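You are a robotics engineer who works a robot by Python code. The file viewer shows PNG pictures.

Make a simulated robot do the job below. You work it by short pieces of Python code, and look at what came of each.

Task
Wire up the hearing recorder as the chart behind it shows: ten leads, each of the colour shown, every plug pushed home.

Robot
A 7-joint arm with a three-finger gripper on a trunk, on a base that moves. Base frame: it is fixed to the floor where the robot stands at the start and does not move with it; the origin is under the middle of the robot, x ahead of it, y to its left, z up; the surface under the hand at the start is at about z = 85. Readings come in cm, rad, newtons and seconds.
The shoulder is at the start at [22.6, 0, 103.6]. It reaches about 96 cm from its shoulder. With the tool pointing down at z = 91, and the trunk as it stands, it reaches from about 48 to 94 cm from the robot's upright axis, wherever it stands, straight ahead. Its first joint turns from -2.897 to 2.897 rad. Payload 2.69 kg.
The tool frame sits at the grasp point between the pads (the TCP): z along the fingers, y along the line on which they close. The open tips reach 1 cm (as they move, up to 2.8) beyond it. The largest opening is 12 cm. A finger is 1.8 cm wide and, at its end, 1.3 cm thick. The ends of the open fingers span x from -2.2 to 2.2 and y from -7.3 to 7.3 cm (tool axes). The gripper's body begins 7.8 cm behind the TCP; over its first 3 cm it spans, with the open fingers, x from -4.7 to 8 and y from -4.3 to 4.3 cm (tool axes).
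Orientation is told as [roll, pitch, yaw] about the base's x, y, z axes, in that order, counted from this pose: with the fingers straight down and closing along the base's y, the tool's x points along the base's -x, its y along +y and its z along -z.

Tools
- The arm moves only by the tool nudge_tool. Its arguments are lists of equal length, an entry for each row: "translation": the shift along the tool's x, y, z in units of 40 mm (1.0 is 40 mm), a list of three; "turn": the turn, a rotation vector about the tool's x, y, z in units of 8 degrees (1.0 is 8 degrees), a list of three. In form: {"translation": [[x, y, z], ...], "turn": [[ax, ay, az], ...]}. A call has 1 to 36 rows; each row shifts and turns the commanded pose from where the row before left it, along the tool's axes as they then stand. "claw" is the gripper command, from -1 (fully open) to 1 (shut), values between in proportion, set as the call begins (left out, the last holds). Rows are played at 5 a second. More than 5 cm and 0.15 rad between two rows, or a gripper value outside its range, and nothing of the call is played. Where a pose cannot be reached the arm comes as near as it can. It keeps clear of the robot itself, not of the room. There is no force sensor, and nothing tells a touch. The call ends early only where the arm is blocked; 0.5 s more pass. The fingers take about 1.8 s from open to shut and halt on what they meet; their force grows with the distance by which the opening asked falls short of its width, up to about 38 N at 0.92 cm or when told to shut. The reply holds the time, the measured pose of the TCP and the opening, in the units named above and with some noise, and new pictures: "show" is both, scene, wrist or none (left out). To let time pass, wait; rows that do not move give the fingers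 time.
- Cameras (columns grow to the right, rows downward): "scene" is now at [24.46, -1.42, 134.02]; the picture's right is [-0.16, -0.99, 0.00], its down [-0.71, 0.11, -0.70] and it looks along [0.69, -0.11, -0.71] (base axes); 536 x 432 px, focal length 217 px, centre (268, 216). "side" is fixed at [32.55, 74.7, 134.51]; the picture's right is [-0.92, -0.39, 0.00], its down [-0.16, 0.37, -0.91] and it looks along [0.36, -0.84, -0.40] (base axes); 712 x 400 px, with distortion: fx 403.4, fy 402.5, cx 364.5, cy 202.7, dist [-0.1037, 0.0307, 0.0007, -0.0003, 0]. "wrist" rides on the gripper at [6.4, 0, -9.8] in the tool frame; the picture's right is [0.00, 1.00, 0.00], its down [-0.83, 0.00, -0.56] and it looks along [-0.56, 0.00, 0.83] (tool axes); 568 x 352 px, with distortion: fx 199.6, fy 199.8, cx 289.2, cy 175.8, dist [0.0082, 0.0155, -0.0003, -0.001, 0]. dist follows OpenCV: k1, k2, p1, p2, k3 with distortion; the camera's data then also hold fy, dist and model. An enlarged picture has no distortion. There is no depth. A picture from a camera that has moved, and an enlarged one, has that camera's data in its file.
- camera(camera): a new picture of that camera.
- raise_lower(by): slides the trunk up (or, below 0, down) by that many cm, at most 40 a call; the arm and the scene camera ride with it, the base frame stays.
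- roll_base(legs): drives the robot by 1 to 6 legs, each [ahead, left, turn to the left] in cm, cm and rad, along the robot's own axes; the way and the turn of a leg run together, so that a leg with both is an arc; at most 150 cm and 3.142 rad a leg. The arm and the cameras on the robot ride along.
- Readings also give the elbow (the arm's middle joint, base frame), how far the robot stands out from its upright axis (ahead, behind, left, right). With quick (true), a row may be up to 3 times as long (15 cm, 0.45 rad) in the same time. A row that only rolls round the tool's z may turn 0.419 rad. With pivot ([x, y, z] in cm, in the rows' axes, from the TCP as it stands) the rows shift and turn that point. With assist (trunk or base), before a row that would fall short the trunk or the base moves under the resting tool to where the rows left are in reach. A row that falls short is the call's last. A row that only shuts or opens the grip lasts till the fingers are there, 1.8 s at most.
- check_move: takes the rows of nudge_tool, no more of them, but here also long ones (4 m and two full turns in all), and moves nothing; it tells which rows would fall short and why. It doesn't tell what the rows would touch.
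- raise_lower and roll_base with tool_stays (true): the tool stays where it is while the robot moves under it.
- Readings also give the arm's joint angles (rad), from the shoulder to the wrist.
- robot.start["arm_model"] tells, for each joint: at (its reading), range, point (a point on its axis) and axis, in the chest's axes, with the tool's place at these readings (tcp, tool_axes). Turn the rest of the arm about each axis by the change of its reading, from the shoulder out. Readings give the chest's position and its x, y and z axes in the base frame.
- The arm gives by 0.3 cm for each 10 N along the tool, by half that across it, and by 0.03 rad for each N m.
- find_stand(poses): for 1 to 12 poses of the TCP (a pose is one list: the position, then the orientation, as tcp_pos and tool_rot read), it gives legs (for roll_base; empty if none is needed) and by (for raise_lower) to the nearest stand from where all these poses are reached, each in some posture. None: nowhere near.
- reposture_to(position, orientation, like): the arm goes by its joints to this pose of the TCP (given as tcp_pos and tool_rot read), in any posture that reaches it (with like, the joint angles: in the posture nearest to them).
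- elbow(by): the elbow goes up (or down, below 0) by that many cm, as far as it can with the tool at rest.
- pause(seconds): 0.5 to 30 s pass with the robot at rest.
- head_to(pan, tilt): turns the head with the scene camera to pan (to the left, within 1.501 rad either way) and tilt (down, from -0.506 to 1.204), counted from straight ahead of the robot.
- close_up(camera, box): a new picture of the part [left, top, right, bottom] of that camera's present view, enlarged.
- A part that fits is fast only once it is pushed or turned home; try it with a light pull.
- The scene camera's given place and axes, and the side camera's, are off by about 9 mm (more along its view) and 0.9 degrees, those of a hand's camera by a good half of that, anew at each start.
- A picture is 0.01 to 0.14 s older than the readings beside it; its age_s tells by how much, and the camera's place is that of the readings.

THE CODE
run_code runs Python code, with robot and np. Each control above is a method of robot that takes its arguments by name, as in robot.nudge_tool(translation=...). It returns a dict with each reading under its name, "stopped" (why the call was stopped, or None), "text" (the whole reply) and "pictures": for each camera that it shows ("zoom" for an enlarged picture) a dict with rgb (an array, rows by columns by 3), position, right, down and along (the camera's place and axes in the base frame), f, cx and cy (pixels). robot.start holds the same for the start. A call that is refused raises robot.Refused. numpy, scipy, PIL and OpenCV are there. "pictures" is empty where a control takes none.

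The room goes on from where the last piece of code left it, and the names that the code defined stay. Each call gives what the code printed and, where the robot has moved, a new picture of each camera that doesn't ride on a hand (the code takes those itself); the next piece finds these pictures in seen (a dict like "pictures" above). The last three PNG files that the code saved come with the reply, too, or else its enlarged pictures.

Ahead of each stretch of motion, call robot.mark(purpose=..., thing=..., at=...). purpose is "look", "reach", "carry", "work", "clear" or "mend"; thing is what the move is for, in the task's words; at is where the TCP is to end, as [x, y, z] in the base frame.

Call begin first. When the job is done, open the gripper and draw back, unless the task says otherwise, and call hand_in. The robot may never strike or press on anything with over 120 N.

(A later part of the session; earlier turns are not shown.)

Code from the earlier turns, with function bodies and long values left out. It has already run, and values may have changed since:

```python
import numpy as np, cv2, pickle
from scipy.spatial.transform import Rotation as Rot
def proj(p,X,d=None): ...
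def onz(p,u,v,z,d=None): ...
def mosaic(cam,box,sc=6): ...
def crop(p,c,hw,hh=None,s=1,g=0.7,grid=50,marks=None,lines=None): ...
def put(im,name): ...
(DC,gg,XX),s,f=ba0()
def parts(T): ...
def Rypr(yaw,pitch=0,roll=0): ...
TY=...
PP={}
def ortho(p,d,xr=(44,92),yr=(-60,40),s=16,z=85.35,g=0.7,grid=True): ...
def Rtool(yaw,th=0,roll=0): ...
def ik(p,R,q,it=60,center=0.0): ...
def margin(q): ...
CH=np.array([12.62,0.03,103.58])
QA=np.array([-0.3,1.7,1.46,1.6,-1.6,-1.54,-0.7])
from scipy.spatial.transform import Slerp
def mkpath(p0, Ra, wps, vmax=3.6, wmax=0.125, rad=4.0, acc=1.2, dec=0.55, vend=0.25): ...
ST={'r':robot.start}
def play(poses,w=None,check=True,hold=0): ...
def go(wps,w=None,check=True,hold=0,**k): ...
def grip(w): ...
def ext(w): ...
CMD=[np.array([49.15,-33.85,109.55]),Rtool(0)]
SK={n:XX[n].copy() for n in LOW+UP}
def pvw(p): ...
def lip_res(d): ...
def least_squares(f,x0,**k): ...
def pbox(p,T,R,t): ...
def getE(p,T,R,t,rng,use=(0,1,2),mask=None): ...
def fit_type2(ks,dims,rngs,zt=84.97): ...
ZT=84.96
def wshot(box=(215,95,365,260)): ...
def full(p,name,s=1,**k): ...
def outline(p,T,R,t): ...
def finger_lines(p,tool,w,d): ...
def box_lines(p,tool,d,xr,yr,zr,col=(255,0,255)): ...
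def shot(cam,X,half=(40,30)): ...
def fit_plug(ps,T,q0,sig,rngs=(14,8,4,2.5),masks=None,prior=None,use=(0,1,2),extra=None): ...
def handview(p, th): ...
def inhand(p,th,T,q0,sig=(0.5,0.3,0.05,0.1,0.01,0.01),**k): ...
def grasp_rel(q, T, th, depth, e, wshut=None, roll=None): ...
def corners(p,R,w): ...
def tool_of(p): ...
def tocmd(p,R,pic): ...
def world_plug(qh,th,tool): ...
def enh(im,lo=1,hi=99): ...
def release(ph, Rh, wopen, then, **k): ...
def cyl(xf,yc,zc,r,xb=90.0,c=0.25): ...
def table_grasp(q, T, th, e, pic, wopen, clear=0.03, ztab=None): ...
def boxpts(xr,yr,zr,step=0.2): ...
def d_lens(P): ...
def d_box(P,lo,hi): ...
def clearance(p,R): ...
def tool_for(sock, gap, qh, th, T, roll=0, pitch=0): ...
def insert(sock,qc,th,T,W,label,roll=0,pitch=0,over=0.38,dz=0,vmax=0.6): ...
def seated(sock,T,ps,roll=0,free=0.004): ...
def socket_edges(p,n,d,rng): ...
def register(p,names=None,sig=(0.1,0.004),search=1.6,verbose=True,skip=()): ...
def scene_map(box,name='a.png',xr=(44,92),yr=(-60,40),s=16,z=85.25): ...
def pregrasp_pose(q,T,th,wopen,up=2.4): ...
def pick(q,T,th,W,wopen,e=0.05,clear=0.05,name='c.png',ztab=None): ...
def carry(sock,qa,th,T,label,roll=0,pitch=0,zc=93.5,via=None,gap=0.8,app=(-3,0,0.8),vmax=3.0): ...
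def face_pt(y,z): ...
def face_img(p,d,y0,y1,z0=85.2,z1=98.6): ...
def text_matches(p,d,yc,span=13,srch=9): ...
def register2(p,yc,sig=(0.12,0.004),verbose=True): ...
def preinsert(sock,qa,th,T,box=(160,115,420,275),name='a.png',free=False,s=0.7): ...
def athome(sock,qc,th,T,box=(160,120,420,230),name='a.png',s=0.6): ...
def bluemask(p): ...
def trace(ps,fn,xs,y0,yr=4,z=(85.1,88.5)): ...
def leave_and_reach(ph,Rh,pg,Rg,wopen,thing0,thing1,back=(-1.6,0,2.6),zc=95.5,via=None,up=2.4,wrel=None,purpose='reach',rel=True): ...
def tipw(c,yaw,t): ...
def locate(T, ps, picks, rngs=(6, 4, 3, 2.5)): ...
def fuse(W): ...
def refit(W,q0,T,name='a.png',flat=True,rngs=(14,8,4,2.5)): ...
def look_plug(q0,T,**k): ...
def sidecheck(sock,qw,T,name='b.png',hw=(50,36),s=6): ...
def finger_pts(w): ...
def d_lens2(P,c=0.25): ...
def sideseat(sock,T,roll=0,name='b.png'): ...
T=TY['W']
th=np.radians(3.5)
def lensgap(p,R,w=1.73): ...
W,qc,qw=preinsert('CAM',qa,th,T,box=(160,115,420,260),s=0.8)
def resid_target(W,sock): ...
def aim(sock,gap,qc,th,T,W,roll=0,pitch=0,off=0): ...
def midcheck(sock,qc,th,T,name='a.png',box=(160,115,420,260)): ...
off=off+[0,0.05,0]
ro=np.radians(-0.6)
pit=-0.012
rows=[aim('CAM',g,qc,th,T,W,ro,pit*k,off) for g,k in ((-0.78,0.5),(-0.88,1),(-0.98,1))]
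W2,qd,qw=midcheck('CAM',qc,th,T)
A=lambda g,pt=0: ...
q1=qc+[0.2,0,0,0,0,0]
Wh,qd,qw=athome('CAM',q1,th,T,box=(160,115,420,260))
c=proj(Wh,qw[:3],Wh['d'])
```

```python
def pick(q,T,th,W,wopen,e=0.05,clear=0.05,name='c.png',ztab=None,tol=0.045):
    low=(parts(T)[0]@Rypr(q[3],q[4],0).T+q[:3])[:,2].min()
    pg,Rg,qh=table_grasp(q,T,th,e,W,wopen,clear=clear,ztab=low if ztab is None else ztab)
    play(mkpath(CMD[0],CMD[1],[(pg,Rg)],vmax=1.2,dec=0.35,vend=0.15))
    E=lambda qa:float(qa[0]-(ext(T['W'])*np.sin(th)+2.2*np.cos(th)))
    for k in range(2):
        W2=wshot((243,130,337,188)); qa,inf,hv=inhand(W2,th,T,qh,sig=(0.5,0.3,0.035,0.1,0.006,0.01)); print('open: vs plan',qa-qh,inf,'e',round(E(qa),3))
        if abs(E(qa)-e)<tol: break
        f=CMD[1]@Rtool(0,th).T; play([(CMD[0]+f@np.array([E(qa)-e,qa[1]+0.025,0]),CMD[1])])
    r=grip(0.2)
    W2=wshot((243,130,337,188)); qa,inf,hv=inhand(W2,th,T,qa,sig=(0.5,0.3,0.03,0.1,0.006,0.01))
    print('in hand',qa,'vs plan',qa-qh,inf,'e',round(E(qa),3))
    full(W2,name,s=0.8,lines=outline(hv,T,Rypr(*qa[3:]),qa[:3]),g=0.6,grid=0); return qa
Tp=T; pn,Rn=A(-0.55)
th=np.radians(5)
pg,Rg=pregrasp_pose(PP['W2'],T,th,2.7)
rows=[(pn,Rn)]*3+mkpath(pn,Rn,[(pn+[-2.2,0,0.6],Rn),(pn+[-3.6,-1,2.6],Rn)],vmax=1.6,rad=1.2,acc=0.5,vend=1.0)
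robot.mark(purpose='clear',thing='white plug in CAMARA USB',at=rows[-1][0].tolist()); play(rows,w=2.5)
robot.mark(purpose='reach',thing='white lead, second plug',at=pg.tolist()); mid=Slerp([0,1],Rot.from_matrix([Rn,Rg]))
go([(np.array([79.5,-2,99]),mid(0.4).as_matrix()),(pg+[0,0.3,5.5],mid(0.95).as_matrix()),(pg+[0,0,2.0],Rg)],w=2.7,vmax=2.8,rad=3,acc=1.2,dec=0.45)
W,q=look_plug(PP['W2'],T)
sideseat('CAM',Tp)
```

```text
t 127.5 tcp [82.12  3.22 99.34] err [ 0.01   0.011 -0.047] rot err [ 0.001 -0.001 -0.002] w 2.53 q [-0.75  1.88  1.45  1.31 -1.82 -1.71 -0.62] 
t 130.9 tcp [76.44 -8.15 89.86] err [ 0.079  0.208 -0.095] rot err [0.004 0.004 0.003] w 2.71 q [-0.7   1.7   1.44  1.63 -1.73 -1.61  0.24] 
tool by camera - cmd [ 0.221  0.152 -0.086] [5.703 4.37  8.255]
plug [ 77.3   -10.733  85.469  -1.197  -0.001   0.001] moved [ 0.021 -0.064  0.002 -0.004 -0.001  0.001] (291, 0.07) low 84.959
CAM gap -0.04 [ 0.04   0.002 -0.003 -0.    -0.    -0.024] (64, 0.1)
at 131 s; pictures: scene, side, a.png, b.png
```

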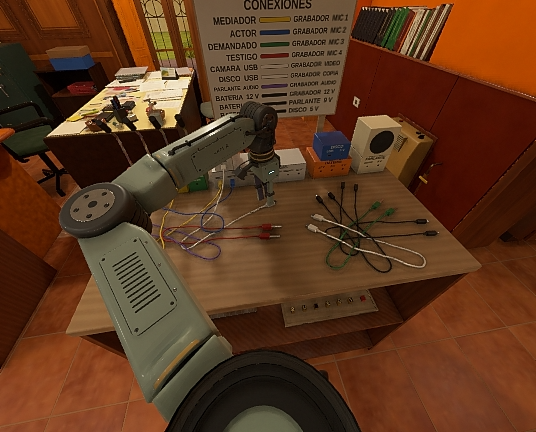

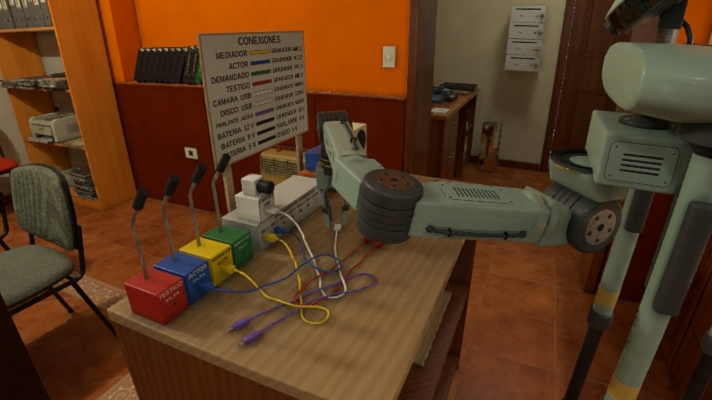

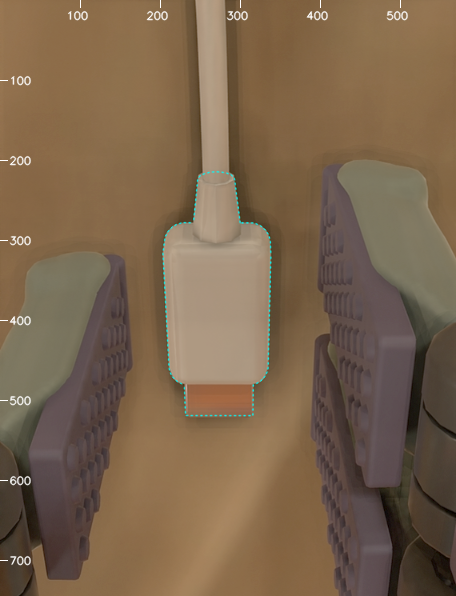

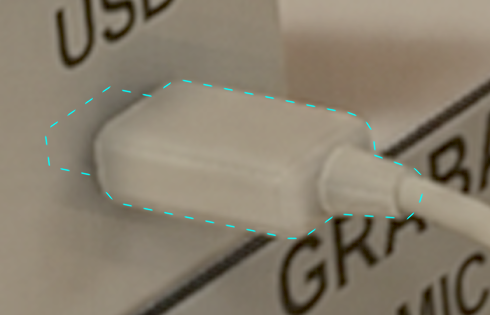

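```python
qa=pick(q,T,th,W,2.7,e=0.07,clear=0.05)
assert abs(ST['r']['width']-T['W'])<0.15
r=carry('VID',qa,th,T,'white lead to GRABADOR VIDEO',gap=0.8,app=(-2.5,0,0.6),vmax=2.4)
W,qc,qw=preinsert('VID',qa,th,T,box=(160,115,420,260),s=0.7)
print(resid_target(W,'VID'))
```

```text
depth 0.21
t 132.1 tcp [76.23 -8.43 87.95] err [-0.065  0.081 -0.083] rot err [ 0.001 -0.001  0.001] w 2.71 q [-0.71  1.67  1.47  1.66 -1.7  -1.57  0.24] 
tool by camera - cmd [0.074 0.071 0.028] [-0.525 -0.447  5.557]
open: vs plan [-0.011  0.063 -0.036  0.003  0.     0.001] (262, 0.13) e 0.059
t 133.1 tcp [76.25 -8.4  87.94] err [-0.045  0.111 -0.093] rot err [ 0.001 -0.001  0.001] w 1.71 q [-0.71  1.67  1.47  1.66 -1.7  -1.57  0.24] 
tool by camera - cmd [0.084 0.102 0.018] [-0.45  -0.402  5.623]
in hand [ 2.503 -0.021 -2.552 -0.002  0.     0.001] vs plan [ 0.003 -0.021 -0.039 -0.002  0.     0.001] (263, 0.18) e 0.073
t 136.8 tcp [84.1  -9.51 90.56] err [ 0.     0.167 -0.107] rot err [ 0.004  0.003 -0.003] w 1.71 q [-0.51  1.77  1.55  1.32 -1.7  -1.58 -0.82] 
tool by camera - cmd [ 0.104  0.165 -0.005] [4.697 1.781 1.395]
reg ['M3', 'VID', 'GAU'] [0.87 0.17 0.57] labels 70 med 0.66 y -18.3 -0.3 [ 0.029 -0.205 -0.041] [-4.126  1.095  1.038]
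in hand [ 2.5   -0.04  -2.548 -0.013 -0.001  0.001] shift [-0.002 -0.019  0.004 -0.011 -0.001 -0.   ] (310, 0.23) e 0.071
tool-cmd [-0.045  0.206 -0.07 ] [ 6.211 -2.34   1.268]
tip-socket [-0.841  0.197 -0.058] ypr [-0.007 -0.003  0.006]
[ 0.     0.002 -0.   ]
at 137 s; pictures: scene, side, c.png, a.png
```

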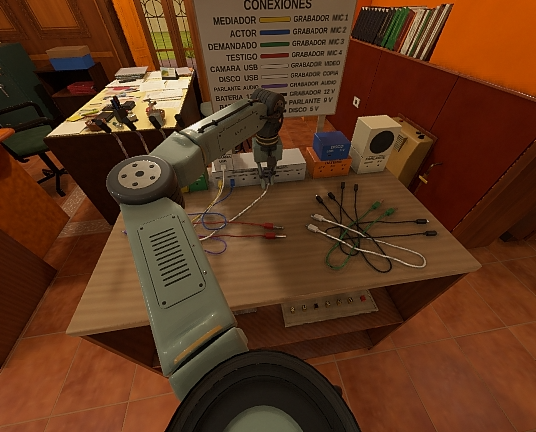

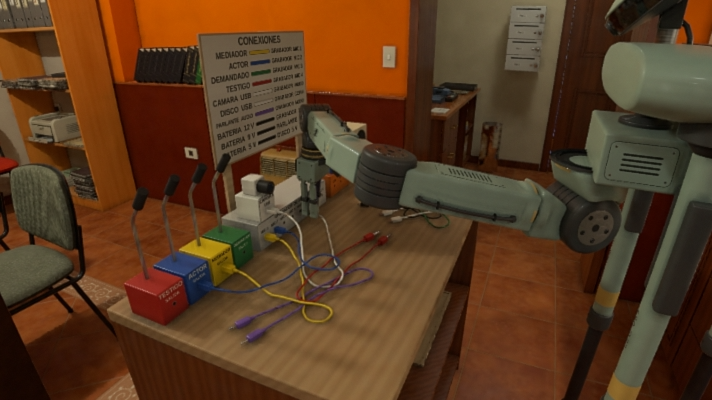

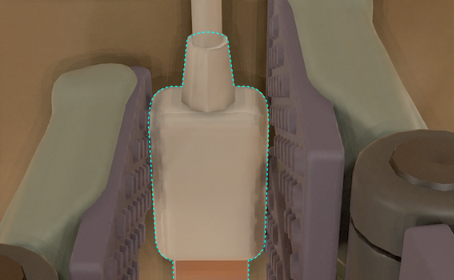

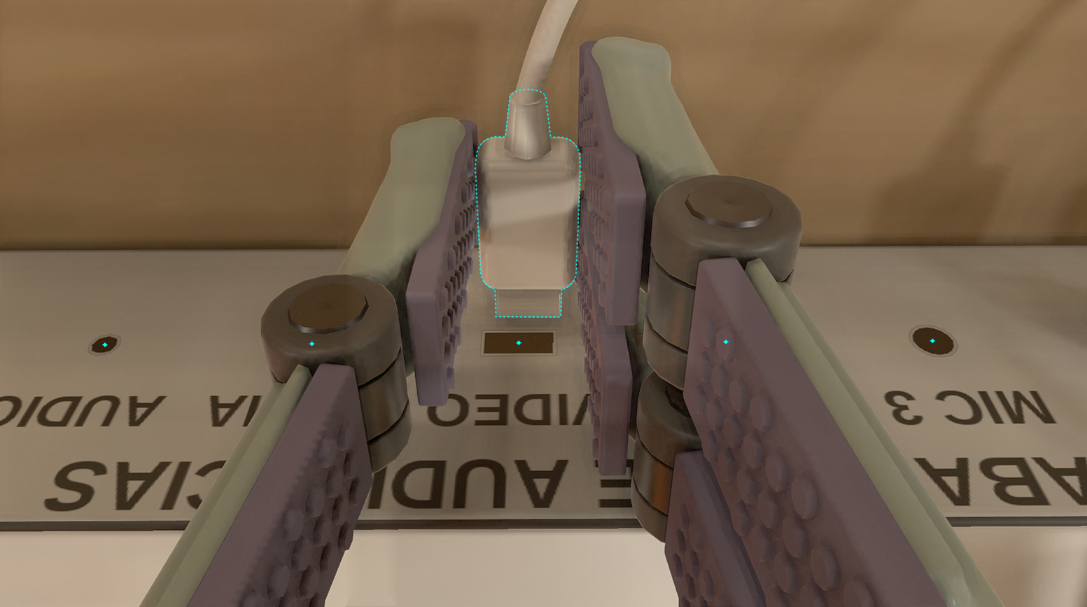

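```python
def insert2(sock,qc,th,T,W,label,roll=0,pitch=0,first=0.45,over=0.52,off=np.zeros(3),bend=-0.014,minin=0.08):
    A=lambda g,pt=0:aim(sock,g,qc,th,T,W,roll,pitch+pt,off); ph,Rh=A(-T['pl'])
    robot.mark(purpose='work',thing=label,at=ph.tolist())
    play(mkpath(CMD[0],CMD[1],[A(0.3),A(0.0),A(-first,bend*0.5)],vmax=0.3,rad=0.1,acc=0.1,dec=0.15,vend=0.2))
    W2,qd,qw=midcheck(sock,qc,th,T,name='b.png',box=(160,120,420,230))
    tip=qw[:3]+Rypr(*qw[3:])[:,0]*T['pl']-SK[sock]
    if tip[0]<minin: print('NOT IN'); return None,None,A
    play(mkpath(CMD[0],CMD[1],[A(-T['pl']-over,bend)],vmax=0.3,acc=0.15,dec=0.15,vend=0.15))
    return ph,Rh,A
ph,Rh,A=insert2('VID',qc,th,T,W,'push the white plug home in GRABADOR VIDEO',off=np.array([0,0.03,0]))
if ph is not None: Wh,qd,qw=athome('VID',qc,th,T)
```

```text
t 138.1 tcp [85.08 -9.7  90.72] err [-0.301  0.158  0.006] rot err [0.002 0.012 0.002] w 1.71 q [-0.48  1.76  1.55  1.25 -1.7  -1.59 -0.8 ] 
tool by camera - cmd [-0.113  0.11  -0.059] [ 0.222 13.479  9.7  ]
reg ['M3', 'GAU'] [0.91 0.54] labels 64 med 0.71 y -18.3 -0.9 [ 0.057 -0.184 -0.12 ] [-8.843 -0.865  3.727]
shift in hand [-0.001 -0.     0.001  0.    -0.     0.001] (248, 0.26)
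tool-cmd [-0.253  0.154 -0.013] [2.014 4.637 6.313]
tip-socket [ 0.223 -0.015  0.035] [ 0.008 -0.    -0.003]
t 139.0 tcp [85.7  -9.78 90.73] err [-0.457  0.076  0.039] rot err [ 0.004  0.019 -0.   ] w 1.71 q [-0.47  1.76  1.55  1.22 -1.69 -1.6  -0.78] 
tool by camera - cmd [-0.326  0.145  0.03 ] [ 3.185 16.95   4.   ]
reg ['M3', 'GAU'] [0.72 0.45] labels 63 med 0.76 y -18.3 -0.9 [ 0.003 -0.19  -0.089] [-3.964  0.674 -0.206]
shift in hand [-0.002  0.003  0.001  0.001  0.     0.   ] (247, 0.2)
tool-cmd [-0.494  0.152  0.01 ] [ 3.633 12.996  4.608]
face-socket [ 0.03  -0.018  0.033] [ 0.007  0.001 -0.002] {}
VID gap -0.05 [ 0.05  -0.019  0.003  0.002 -0.     0.008] (245, 0.35)
at 139 s; pictures: scene, side, b.png, a.png
```

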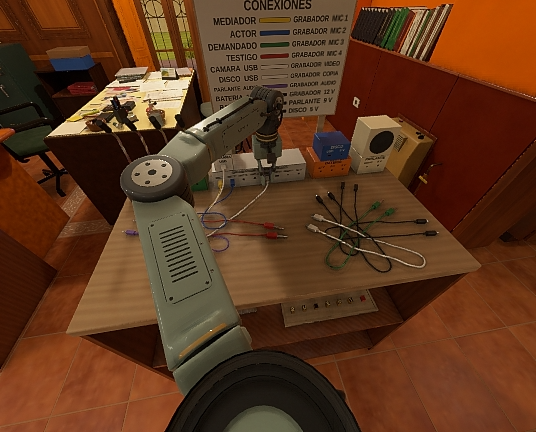

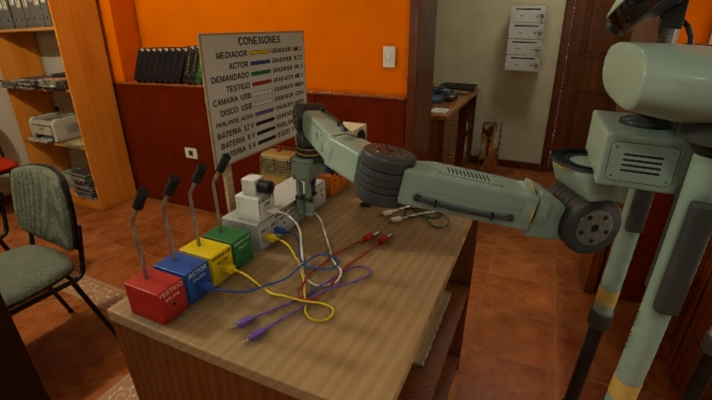

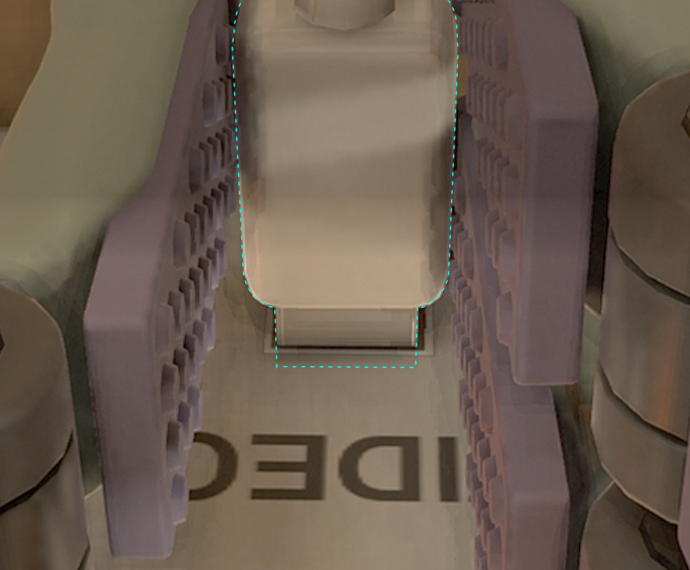

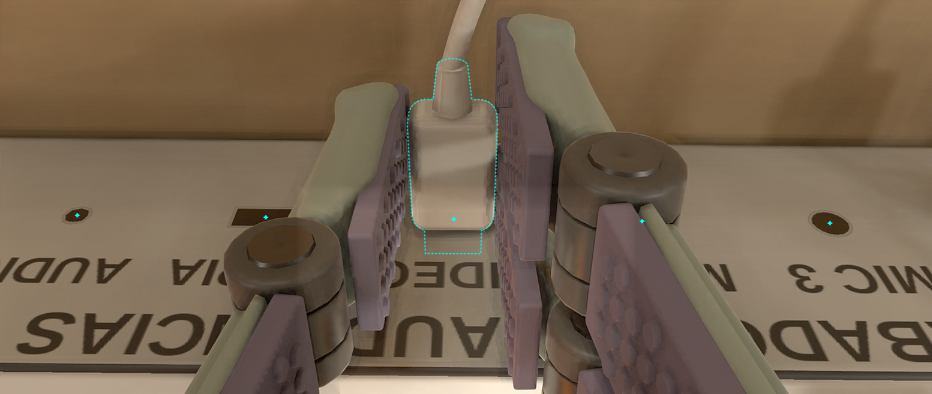

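```python
D5=mosaic('side',[190,215,410,355]); D5['d']=DC['D'].copy(); full(D5,'a.png',s=1.15,grid=100)
c=proj(D5,[66,13,85.6],D5['d']); put(crop(D5,c,210,170,s=3,g=0.65,grid=0),'b.png')
```

```text
at 139 s; pictures: a.png, b.png
```

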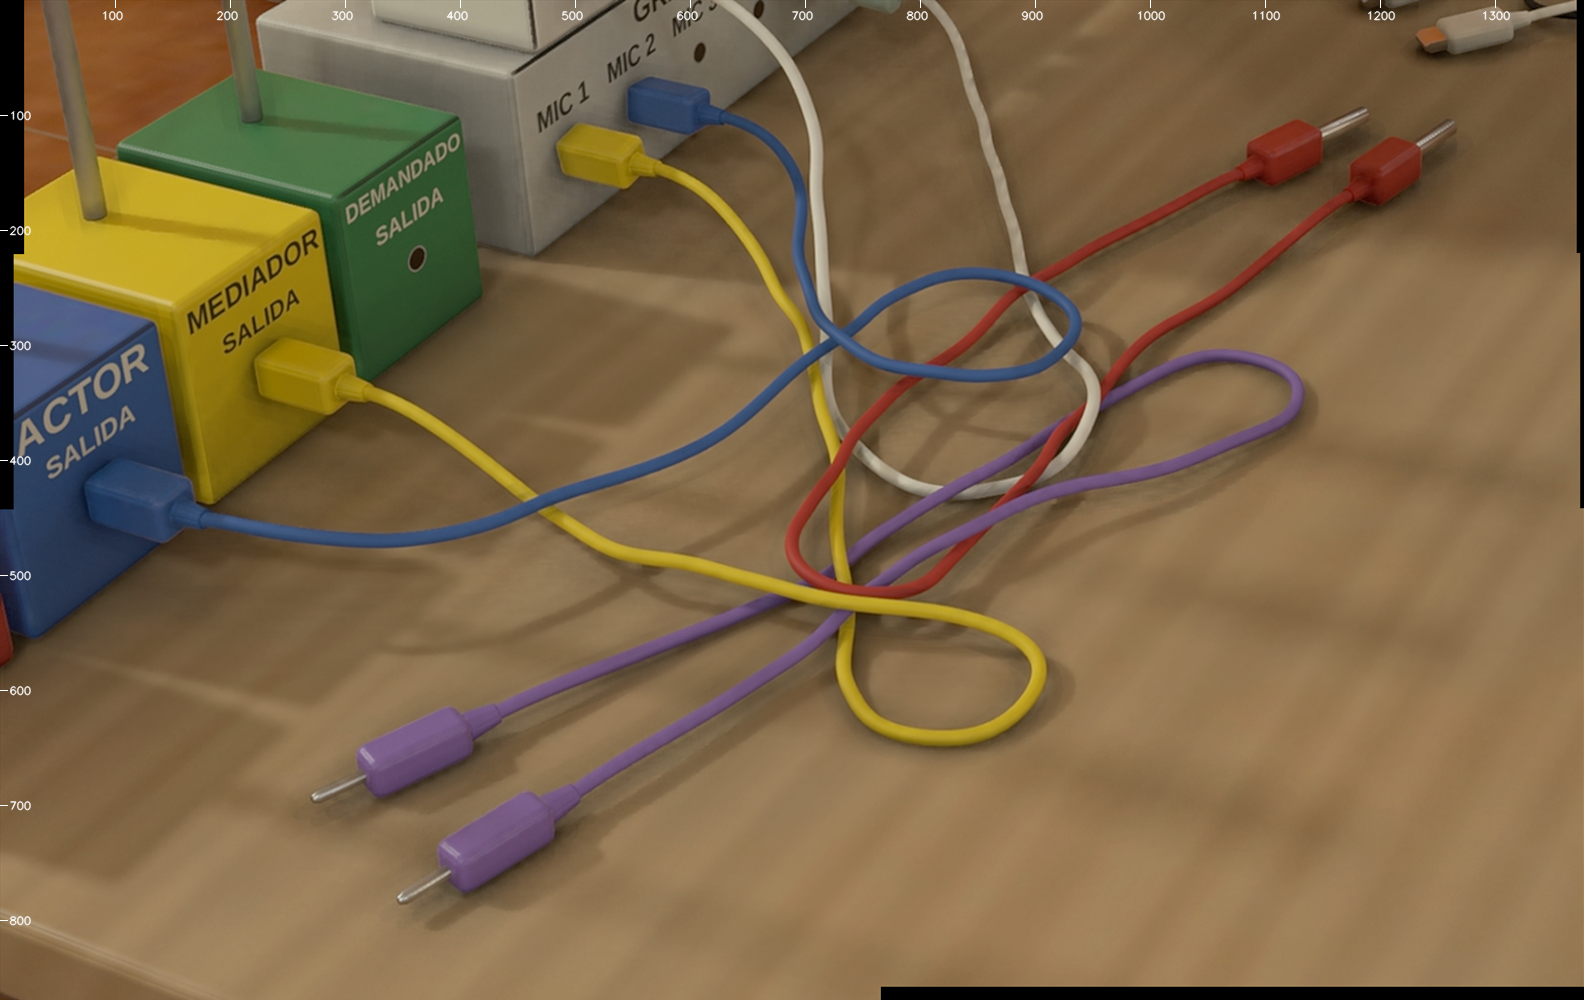

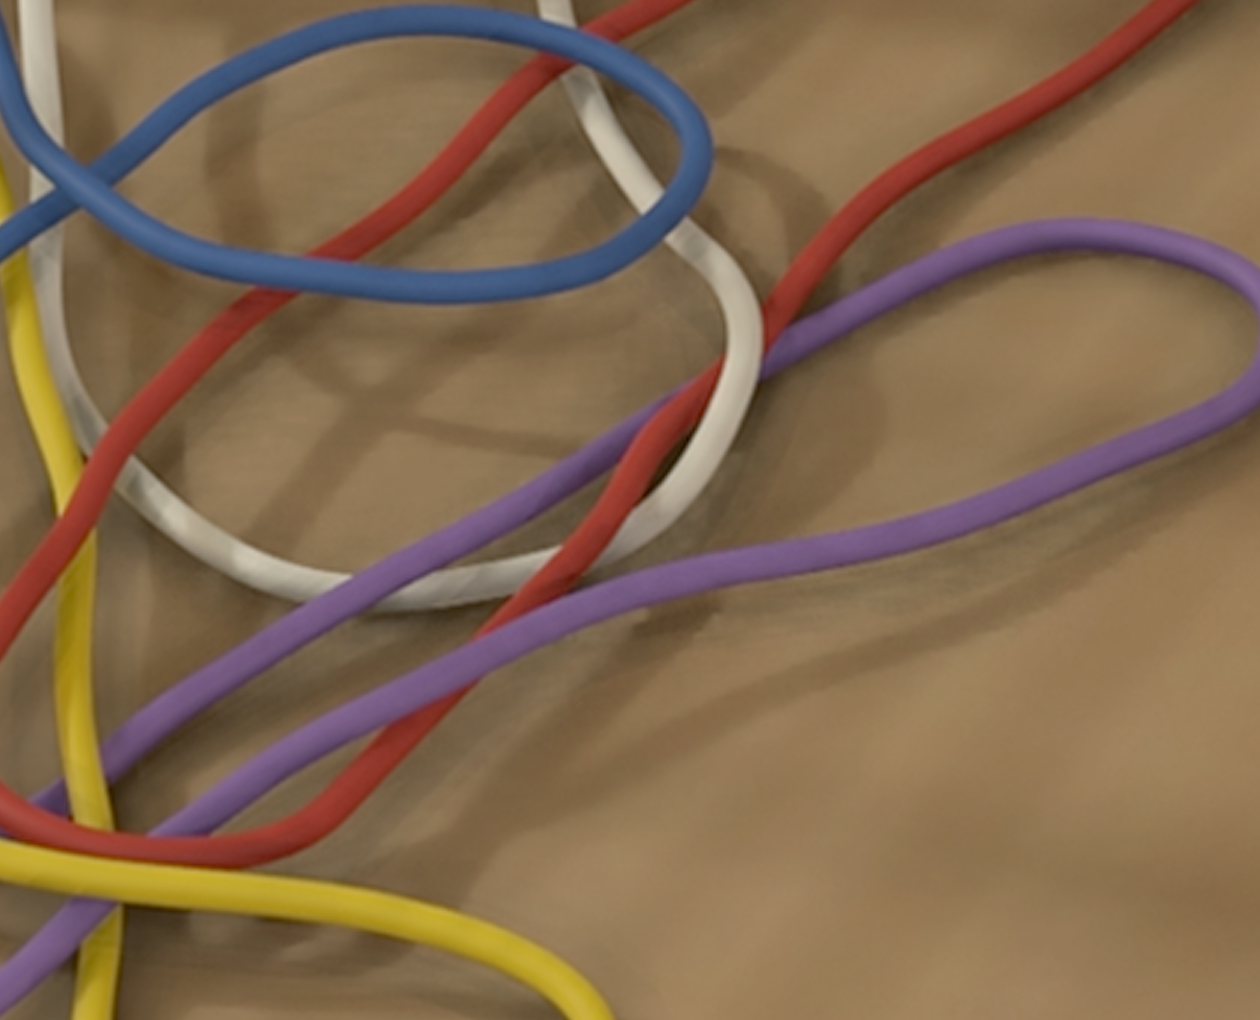

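```python
S6=mosaic('scene',[195,215,290,275]); S6['d']=DC['S'].copy(); register(S6,verbose=False) if False else None
full(S6,'a.png',s=1.5)
pts=np.array([(1120,392),(1170,365),(1220,355),(1270,365),(1298,392),(1285,420),(1240,443),(1180,465),(1100,480)])/1.15
for z in (85.2,86.0): print(z,np.array([onz(D5,*u,z,D5['d'])[:2] for u in pts]).round(1).tolist())
```

```text
85.2 [[66.0, 8.3], [65.2, 6.2], [64.0, 5.1], [62.3, 4.9], [60.8, 6.0], [60.6, 7.6], [61.4, 9.3], [62.6, 11.1], [64.5, 12.7]]
86.0 [[65.4, 9.3], [64.7, 7.4], [63.5, 6.2], [61.8, 6.1], [60.4, 7.1], [60.2, 8.7], [60.9, 10.4], [62.1, 12.1], [63.9, 13.7]]
at 139 s; pictures: a.png
```

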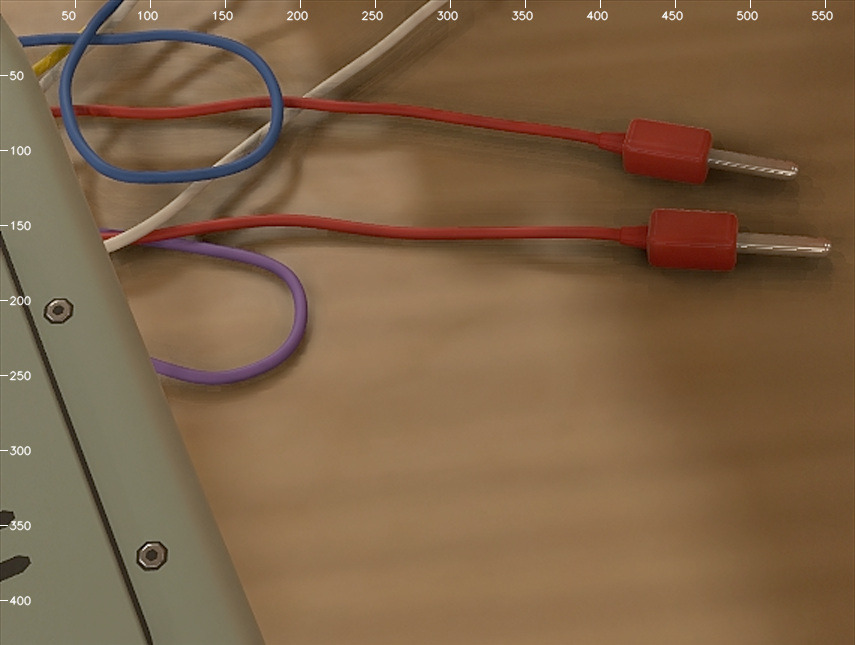

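```python
def curve3d(pa,uvs,pb,polyb,z=(85,90)):
    # points of picture a lifted to the height at which they fall on the polyline of picture b
    P=np.array(polyb,float); t=np.linspace(0,len(P)-1,600); P=np.c_[np.interp(t,np.arange(len(P)),P[:,0]),np.interp(t,np.arange(len(P)),P[:,1])]; out=[]
    for uv in uvs:
        Z=np.arange(*z,0.02); X=np.array([onz(pa,*uv,zz,pa['d']) for zz in Z]); U=proj(pb,X,pb['d']); d=np.linalg.norm(U[:,None]-P[None],axis=2).min(1); out.append(np.r_[X[d.argmin()],d.min()])
    return np.array(out)
C3=curve3d(S6,np.array([(200,246),(262,259),(292,276),(301,312),(290,350),(255,371),(210,379),(160,367)])/1.5,D5,pts,z=(85,87)); print(C3)
for p,yaw,t in (([60.4,7.8,88],1.45,0),([57,-8,92],1.45,0),([54,-22,100],1.45,0),([54,-20,110],1.0,20),([55,-2,120],0,45),([57,5,120],0,45),([55,5,118],-0.8,35),([54,20,105],-1.4,15),([53,33,89],-1.57,0)):
    q_,e,P=ik(np.array(p)-CH,Rtool(yaw,np.radians(t)),QA,center=0.3,it=80); print(p,yaw,t,round(e,4),q_.round(2),margin(q_).min().round(2),(P[3]+CH).round(0),(P[5]+CH).round(0))
```

```text
[[65.937  7.889 85.12   0.09 ]
 [65.091  5.936 85.1    0.203]
 [64.31   5.019 85.02   0.137]
 [62.804  4.772 85.06   0.189]
 [61.447  5.152 85.     3.776]
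 [60.834  6.221 85.     1.528]
 [60.641  7.542 85.16   0.077]
 [61.333  9.043 85.16   0.288]]
[60.4, 7.8, 88] 1.45 0 0.0 [-1.32  1.79  1.45  2.19 -1.82 -1.54 -2.32] 0.38 [ 35.  33. 112.] [ 60.   8. 112.]
[57, -8, 92] 1.45 0 0.0 [-0.97  1.91  1.36  2.25 -1.96 -1.52 -2.76] 0.24 [ 45.  26. 116.] [ 57.  -8. 116.]
[54, -22, 100] 1.45 0 0.0039 [-0.57  2.08  1.29  2.06 -2.15 -1.56 -3.  ] 0.0 [ 51.  14. 122.] [ 54. -22. 124.]
[54, -20, 110] 1.0 20 0.0106 [-0.41  2.16  1.15  1.9  -2.1  -2.01 -2.62] 0.0 [ 51.   9. 125.] [ 50. -27. 132.]
[55, -2, 120] 0 45 0.0 [-1.36  2.02  0.5   2.27 -1.9  -1.68 -1.21] 0.15 [ 31.  30. 122.] [ 38.  -2. 137.]
[57, 5, 120] 0 45 0.0 [-1.53  1.92  0.54  2.24 -1.88 -1.61 -0.97] 0.25 [ 26.  33. 119.] [ 40.   5. 137.]
[55, 5, 118] -0.8 35 0.0 [-1.48  1.75  0.62  2.05 -2.24 -1.64 -0.11] 0.37 [ 28.  35. 113.] [ 46.  15. 137.]
[54, 20, 105] -1.4 15 0.0 [-1.73  1.84  1.09  1.93 -2.25 -1.76  1.  ] 0.25 [ 20.  34. 115.] [ 53.  26. 128.]
[53, 33, 89] -1.57 0 0.0 [-1.83  1.77  1.46  1.97 -1.79 -1.59  1.42] 0.4 [ 17.  35. 111.] [ 53.  33. 113.]
at 139 s; pictures: none, as the robot has not moved
```

```python
pg=np.array([60.72,7.7,ZT+0.04+2.76]); Rg=Rtool(1.38,0)
r=leave_and_reach(ph,Rh,pg,Rg,2.3,'white plug in GRABADOR VIDEO','purple lead, by its loop',back=(-1.8,0,3),zc=97,up=3.0,wrel=2.6)
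W=wshot((215,70,360,225)); fuse(W); full(W,'a.png',marks=proj(W,C3[:,:3]*[1,1,0]+[0,0,85.16],W['d']),g=0.6,s=0.8,lines=finger_lines(W,(pg,Rg),2.3,W['d']))
sideseat('VID',TY['W'])
```

```text
t 140.6 tcp [83.6  -9.26 93.83] err [0.095 0.236 0.098] rot err [ 0.001  0.002 -0.003] w 2.6 q [-0.52  1.81  1.52  1.32 -1.74 -1.62 -0.82] 
t 144.6 tcp [60.73  7.69 90.76] err [ 0.01 -0.01  0.  ] rot err [0.004 0.002 0.   ] w 2.31 q [-1.32  1.83  1.4   2.15 -1.88 -1.57 -2.23] 
tool by camera - cmd [0.101 0.125 0.19 ] [3.671 2.47  4.457]
VID gap -0.046 [ 0.046 -0.002  0.004  0.     0.    -0.008] (57, 0.16)
at 145 s; pictures: scene, side, a.png, b.png
```

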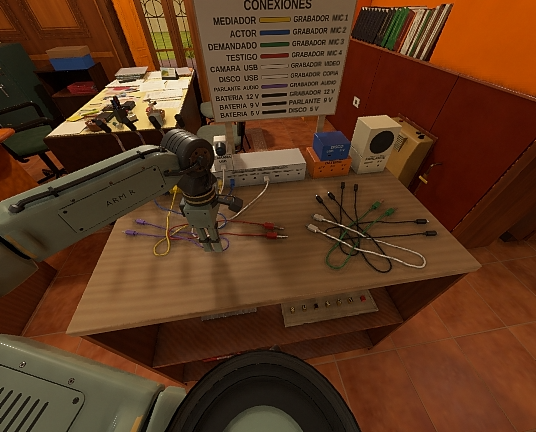

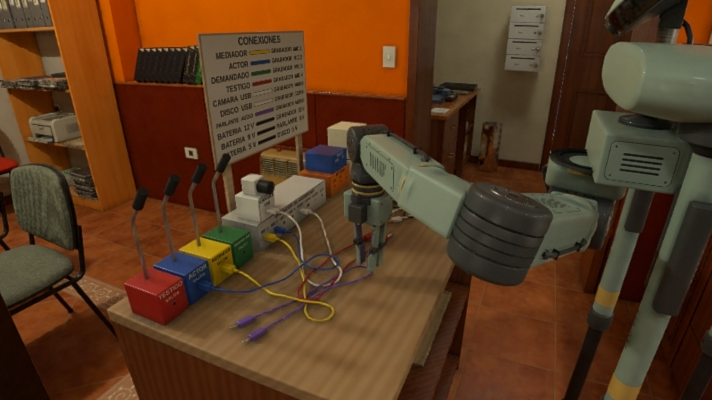

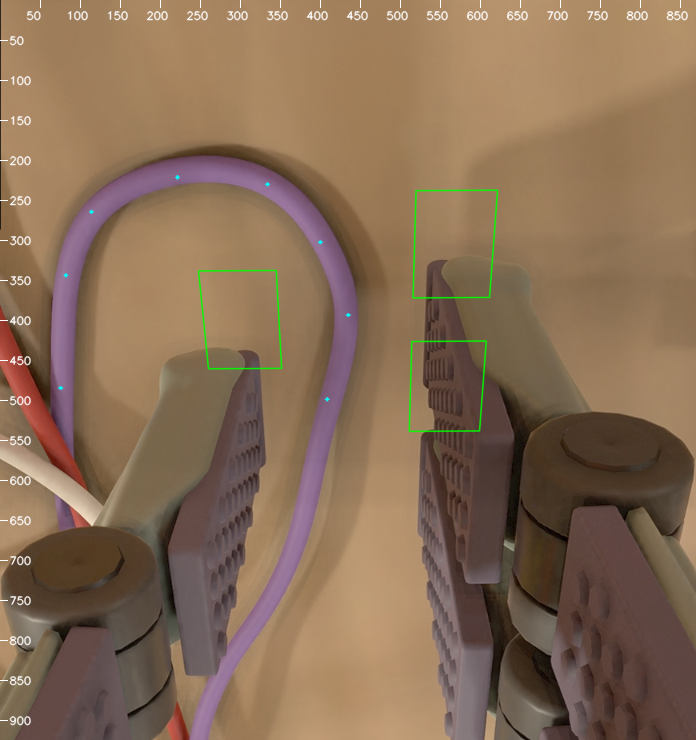

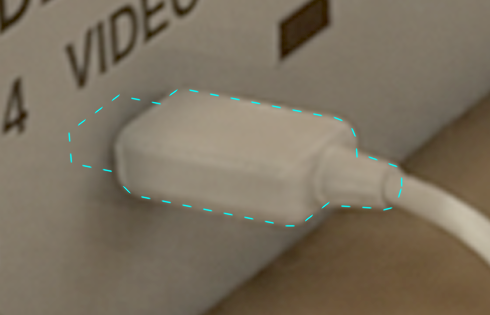

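```python
pg2=pg-Rg[:,1]*0.08; pg2[2]=ZT+2.695-0.09
go([(pg2,Rg)],w=1.3,vmax=1.1,dec=0.3,vend=0.15); r=grip(0.0)
print(r['width'])
robot.mark(purpose='work',thing='draw the purple lead out of the heap',at=[54,-24,96])
if r['width']>0.1:
    go([(pg2+[-0.4,-1.5,0.8],Rg),(pg2+[-3.2,-9.5,1.6],Rtool(1.25,0))],vmax=1.2,rad=1,acc=0.3,dec=0.3)
def sidemap(box=(215,235,420,352),name='a.png',s=1,sc=6):
    D=mosaic('side',list(box),sc=sc); D['d']=DC['D'].copy(); full(D,name,s=s,grid=100); return D
D5=sidemap((230,245,400,350))
```

```text
t 145.8 tcp [60.85  7.72 87.74] err [0.051 0.035 0.175] rot err [0.003 0.005 0.   ] w 1.34 q [-1.31  1.81  1.47  2.17 -1.82 -1.52 -2.25] 
t 146.9 tcp [60.71  7.83 87.63] err [-0.089  0.145  0.065] rot err [0.003 0.003 0.   ] w 0.38 q [-1.31  1.8   1.47  2.17 -1.82 -1.52 -2.25] 
0.38
t 150.1 tcp [57.64 -1.6  89.21] err [0.041 0.215 0.045] rot err [ 0.005 -0.001  0.005] w 0.31 q [-1.14  1.84  1.41  2.29 -1.87 -1.51 -2.42]
at 150 s; pictures: scene, side, a.png
```

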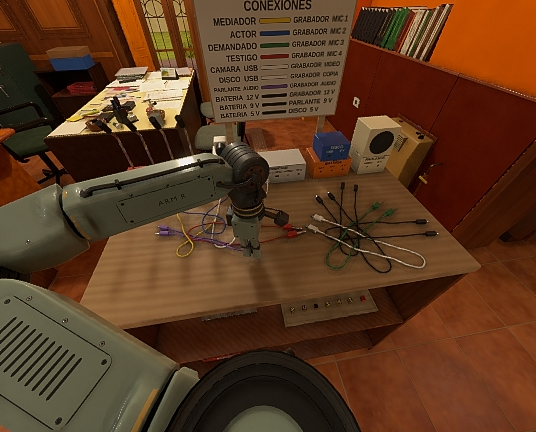

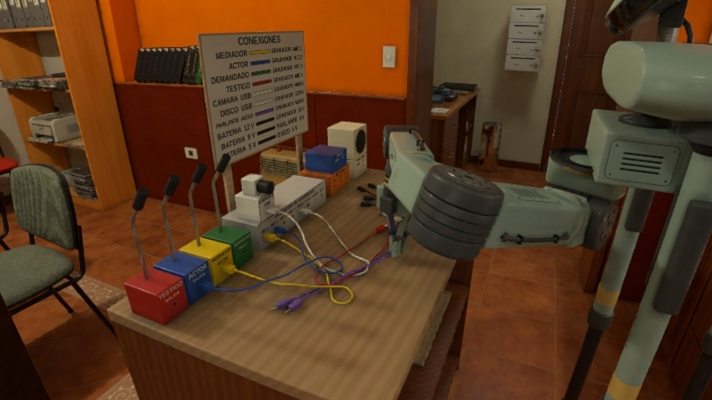

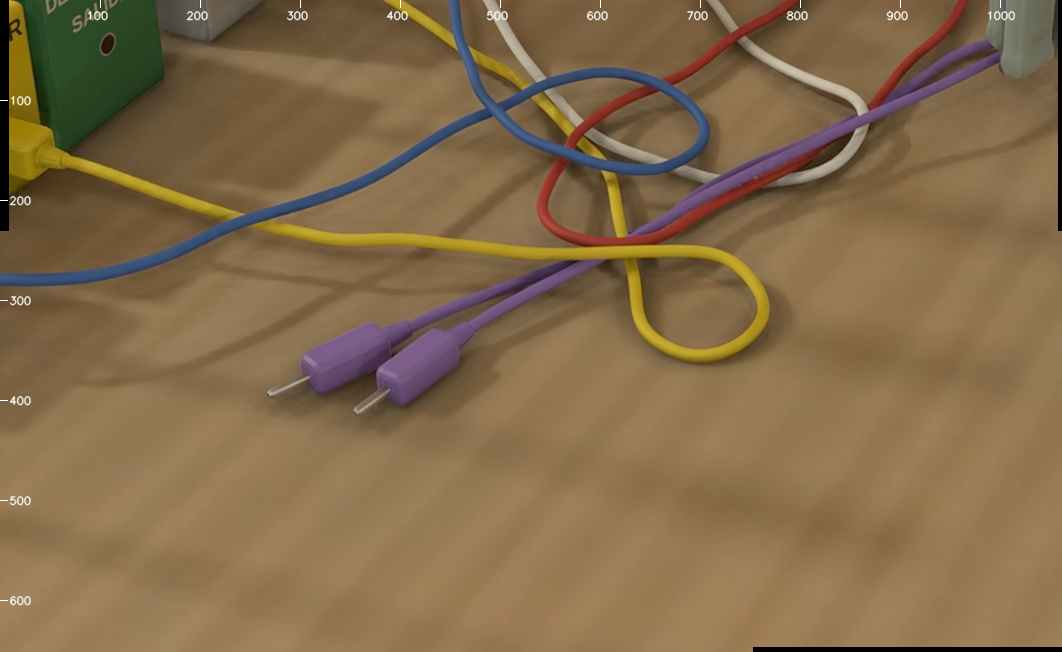

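```python
import inspect
D=sidemap()
S=scene_map((0,150,536,432),name='b.png')
```

```text
at 150 s; pictures: a.png, b.png
```

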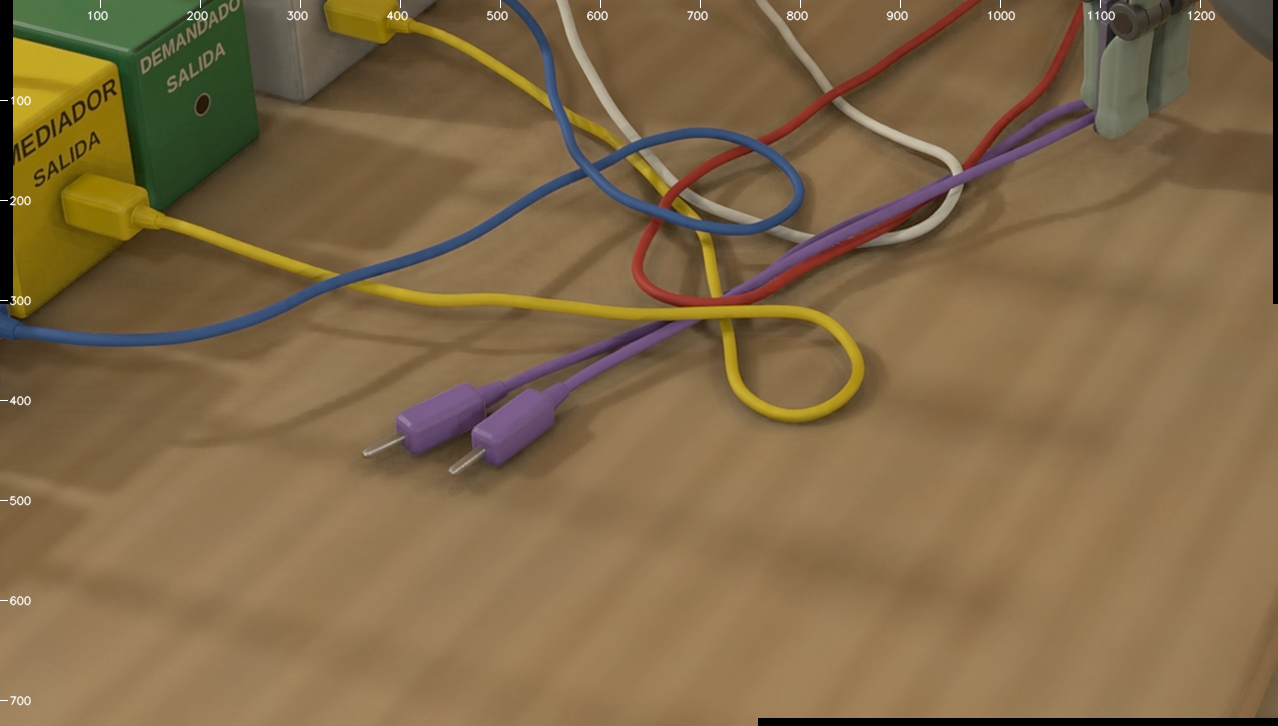

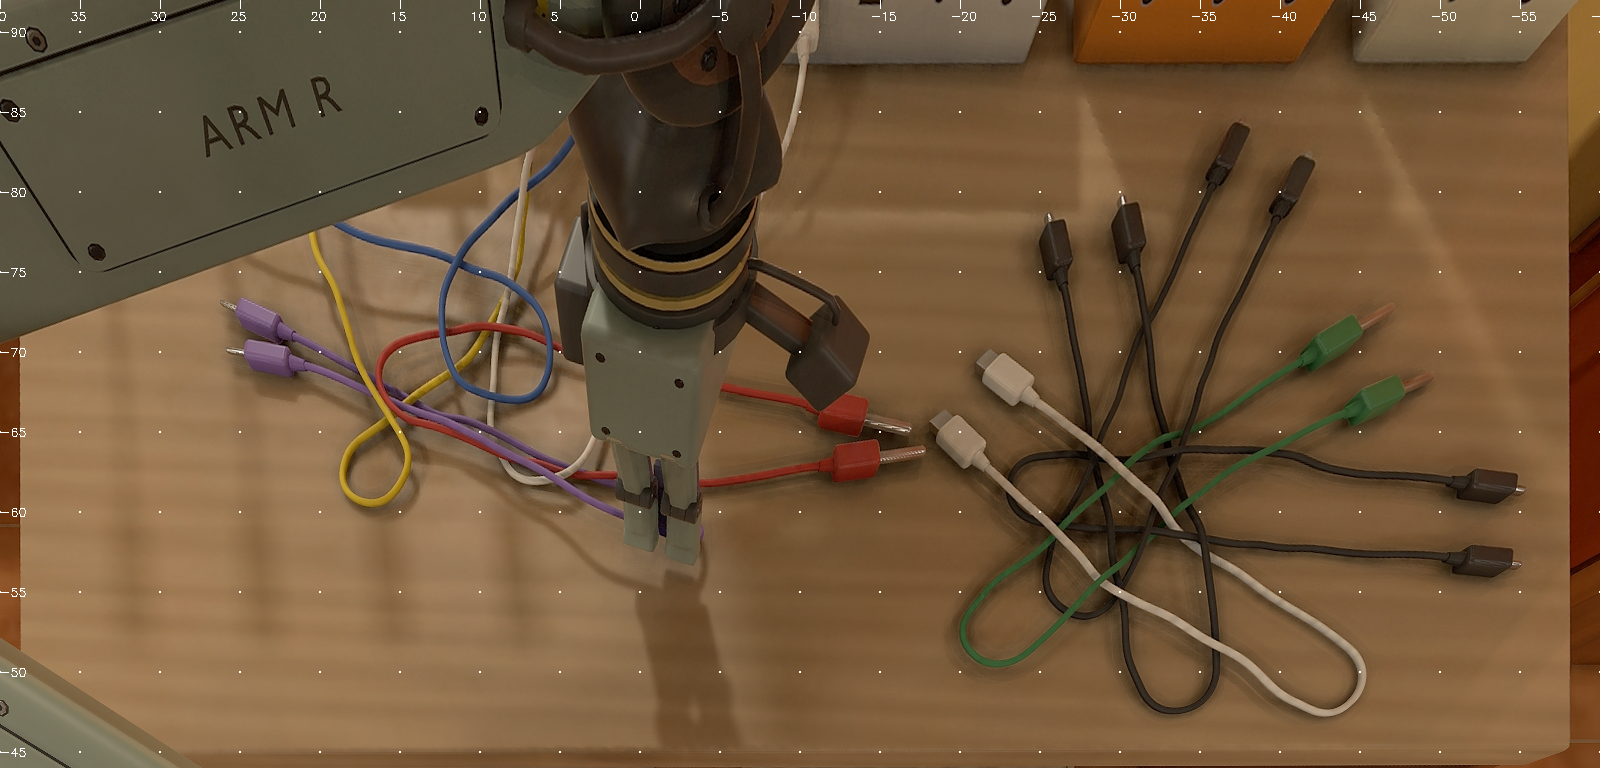

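```python
p=robot.close_up(camera='side',box=[310,250,400,310])['pictures']['zoom']
from PIL import Image
Image.fromarray(p['rgb']).resize((1200,800),Image.LANCZOS).save('a.png')
X=np.array([65,10,85.5]); 
uv=proj(S,X,S['d']); print(uv, S['rgb'].shape)
put(ortho(S,S['d'],xr=(56,78),yr=(-4,28),s=40,z=85.5),'b.png')
```

```text
[1256.471  536.499] (1691, 3215, 3)
at 150 s; pictures: a.png, b.png
```

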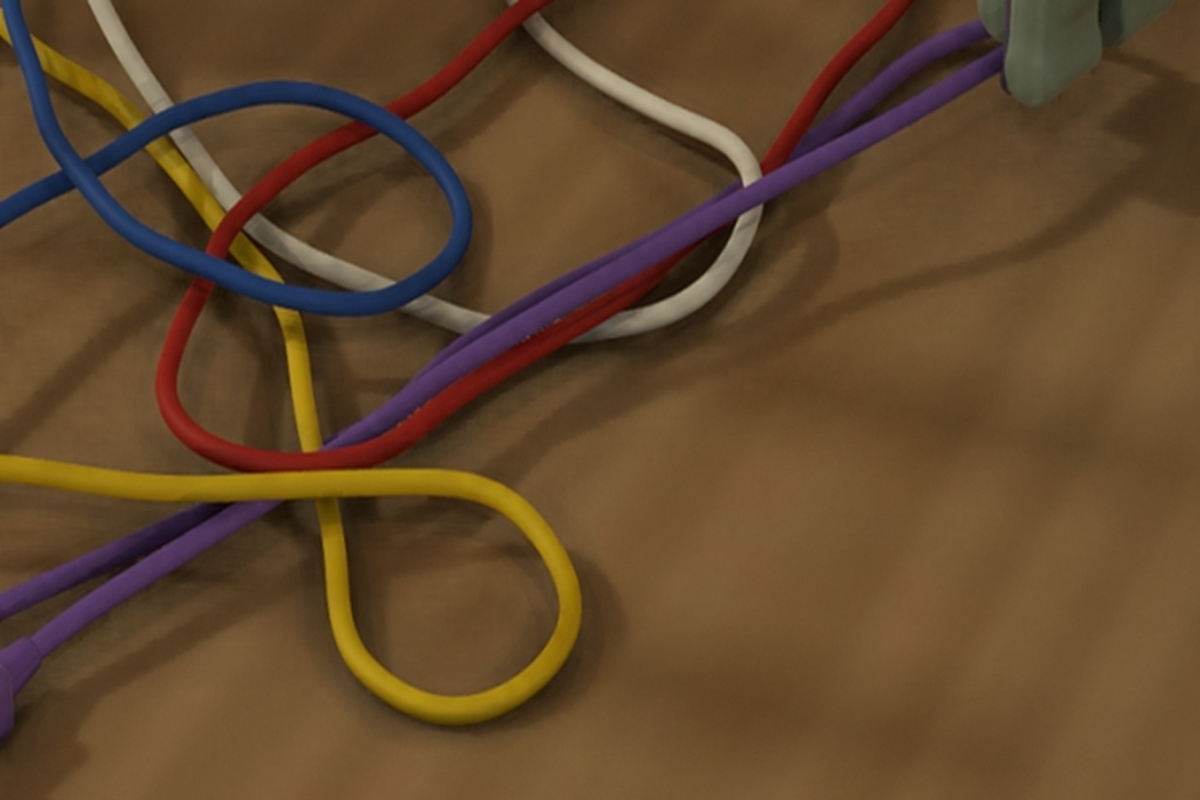

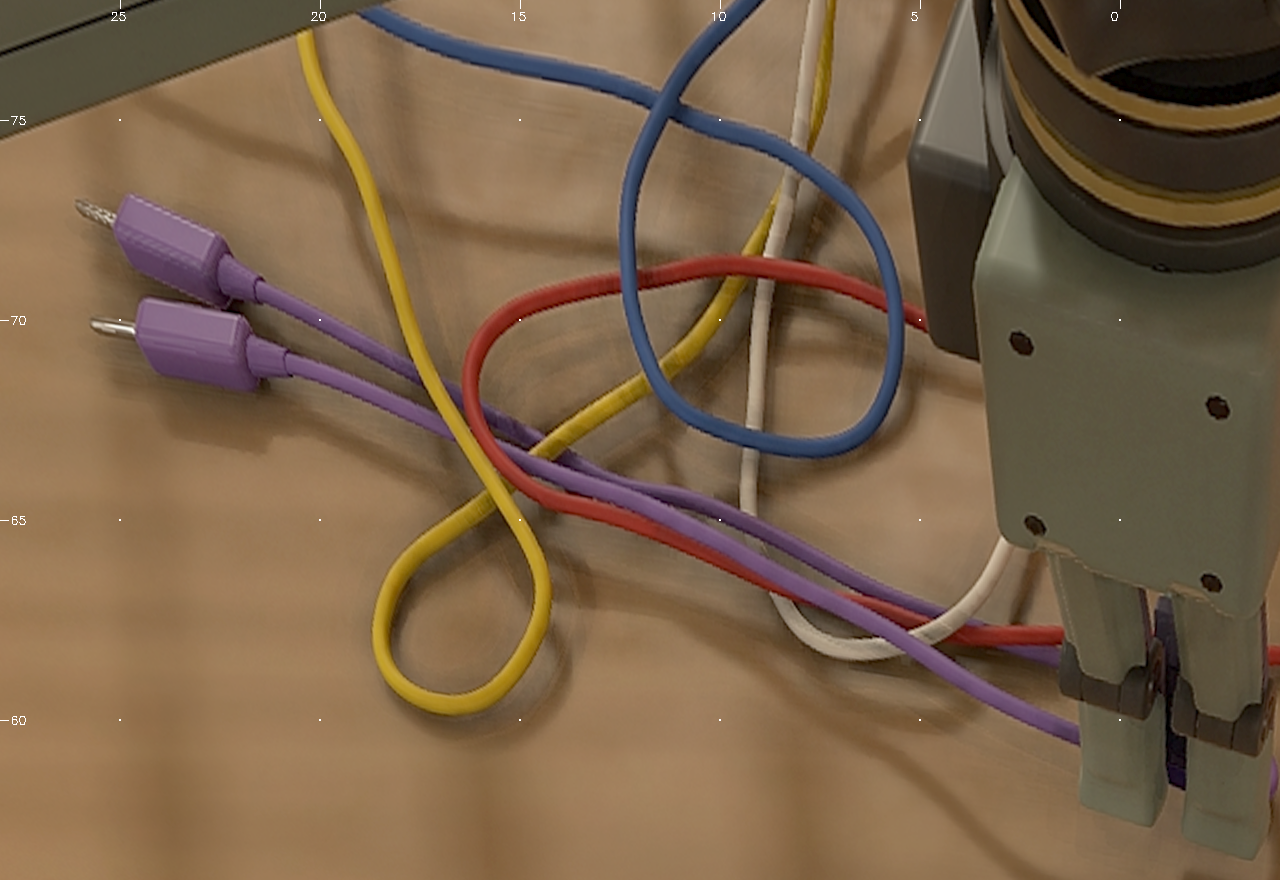

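```python
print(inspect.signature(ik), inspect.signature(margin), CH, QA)
r=robot.camera(camera='wrist'); print({k:v for k,v in r.items() if k not in('pictures','text')})
qnow=np.array(r['joints']) if 'joints' in r else None
print(Rtool(0,0.3),Rtool(0,0,0.3))
print(ik(CMD[0]-CH,CMD[1],QA,center=0.3))
```

```text
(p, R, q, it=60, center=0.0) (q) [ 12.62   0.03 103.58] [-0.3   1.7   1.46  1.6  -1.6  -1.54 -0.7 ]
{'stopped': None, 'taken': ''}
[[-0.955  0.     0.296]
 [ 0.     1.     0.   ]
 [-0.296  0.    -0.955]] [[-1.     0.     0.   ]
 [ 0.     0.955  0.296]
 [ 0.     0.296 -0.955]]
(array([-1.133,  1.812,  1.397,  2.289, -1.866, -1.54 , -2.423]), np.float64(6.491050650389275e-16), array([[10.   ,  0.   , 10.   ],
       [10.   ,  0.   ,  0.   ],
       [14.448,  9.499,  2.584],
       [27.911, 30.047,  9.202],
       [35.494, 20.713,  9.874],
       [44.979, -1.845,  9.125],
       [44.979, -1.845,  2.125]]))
at 150 s; pictures: none, as the robot has not moved
```

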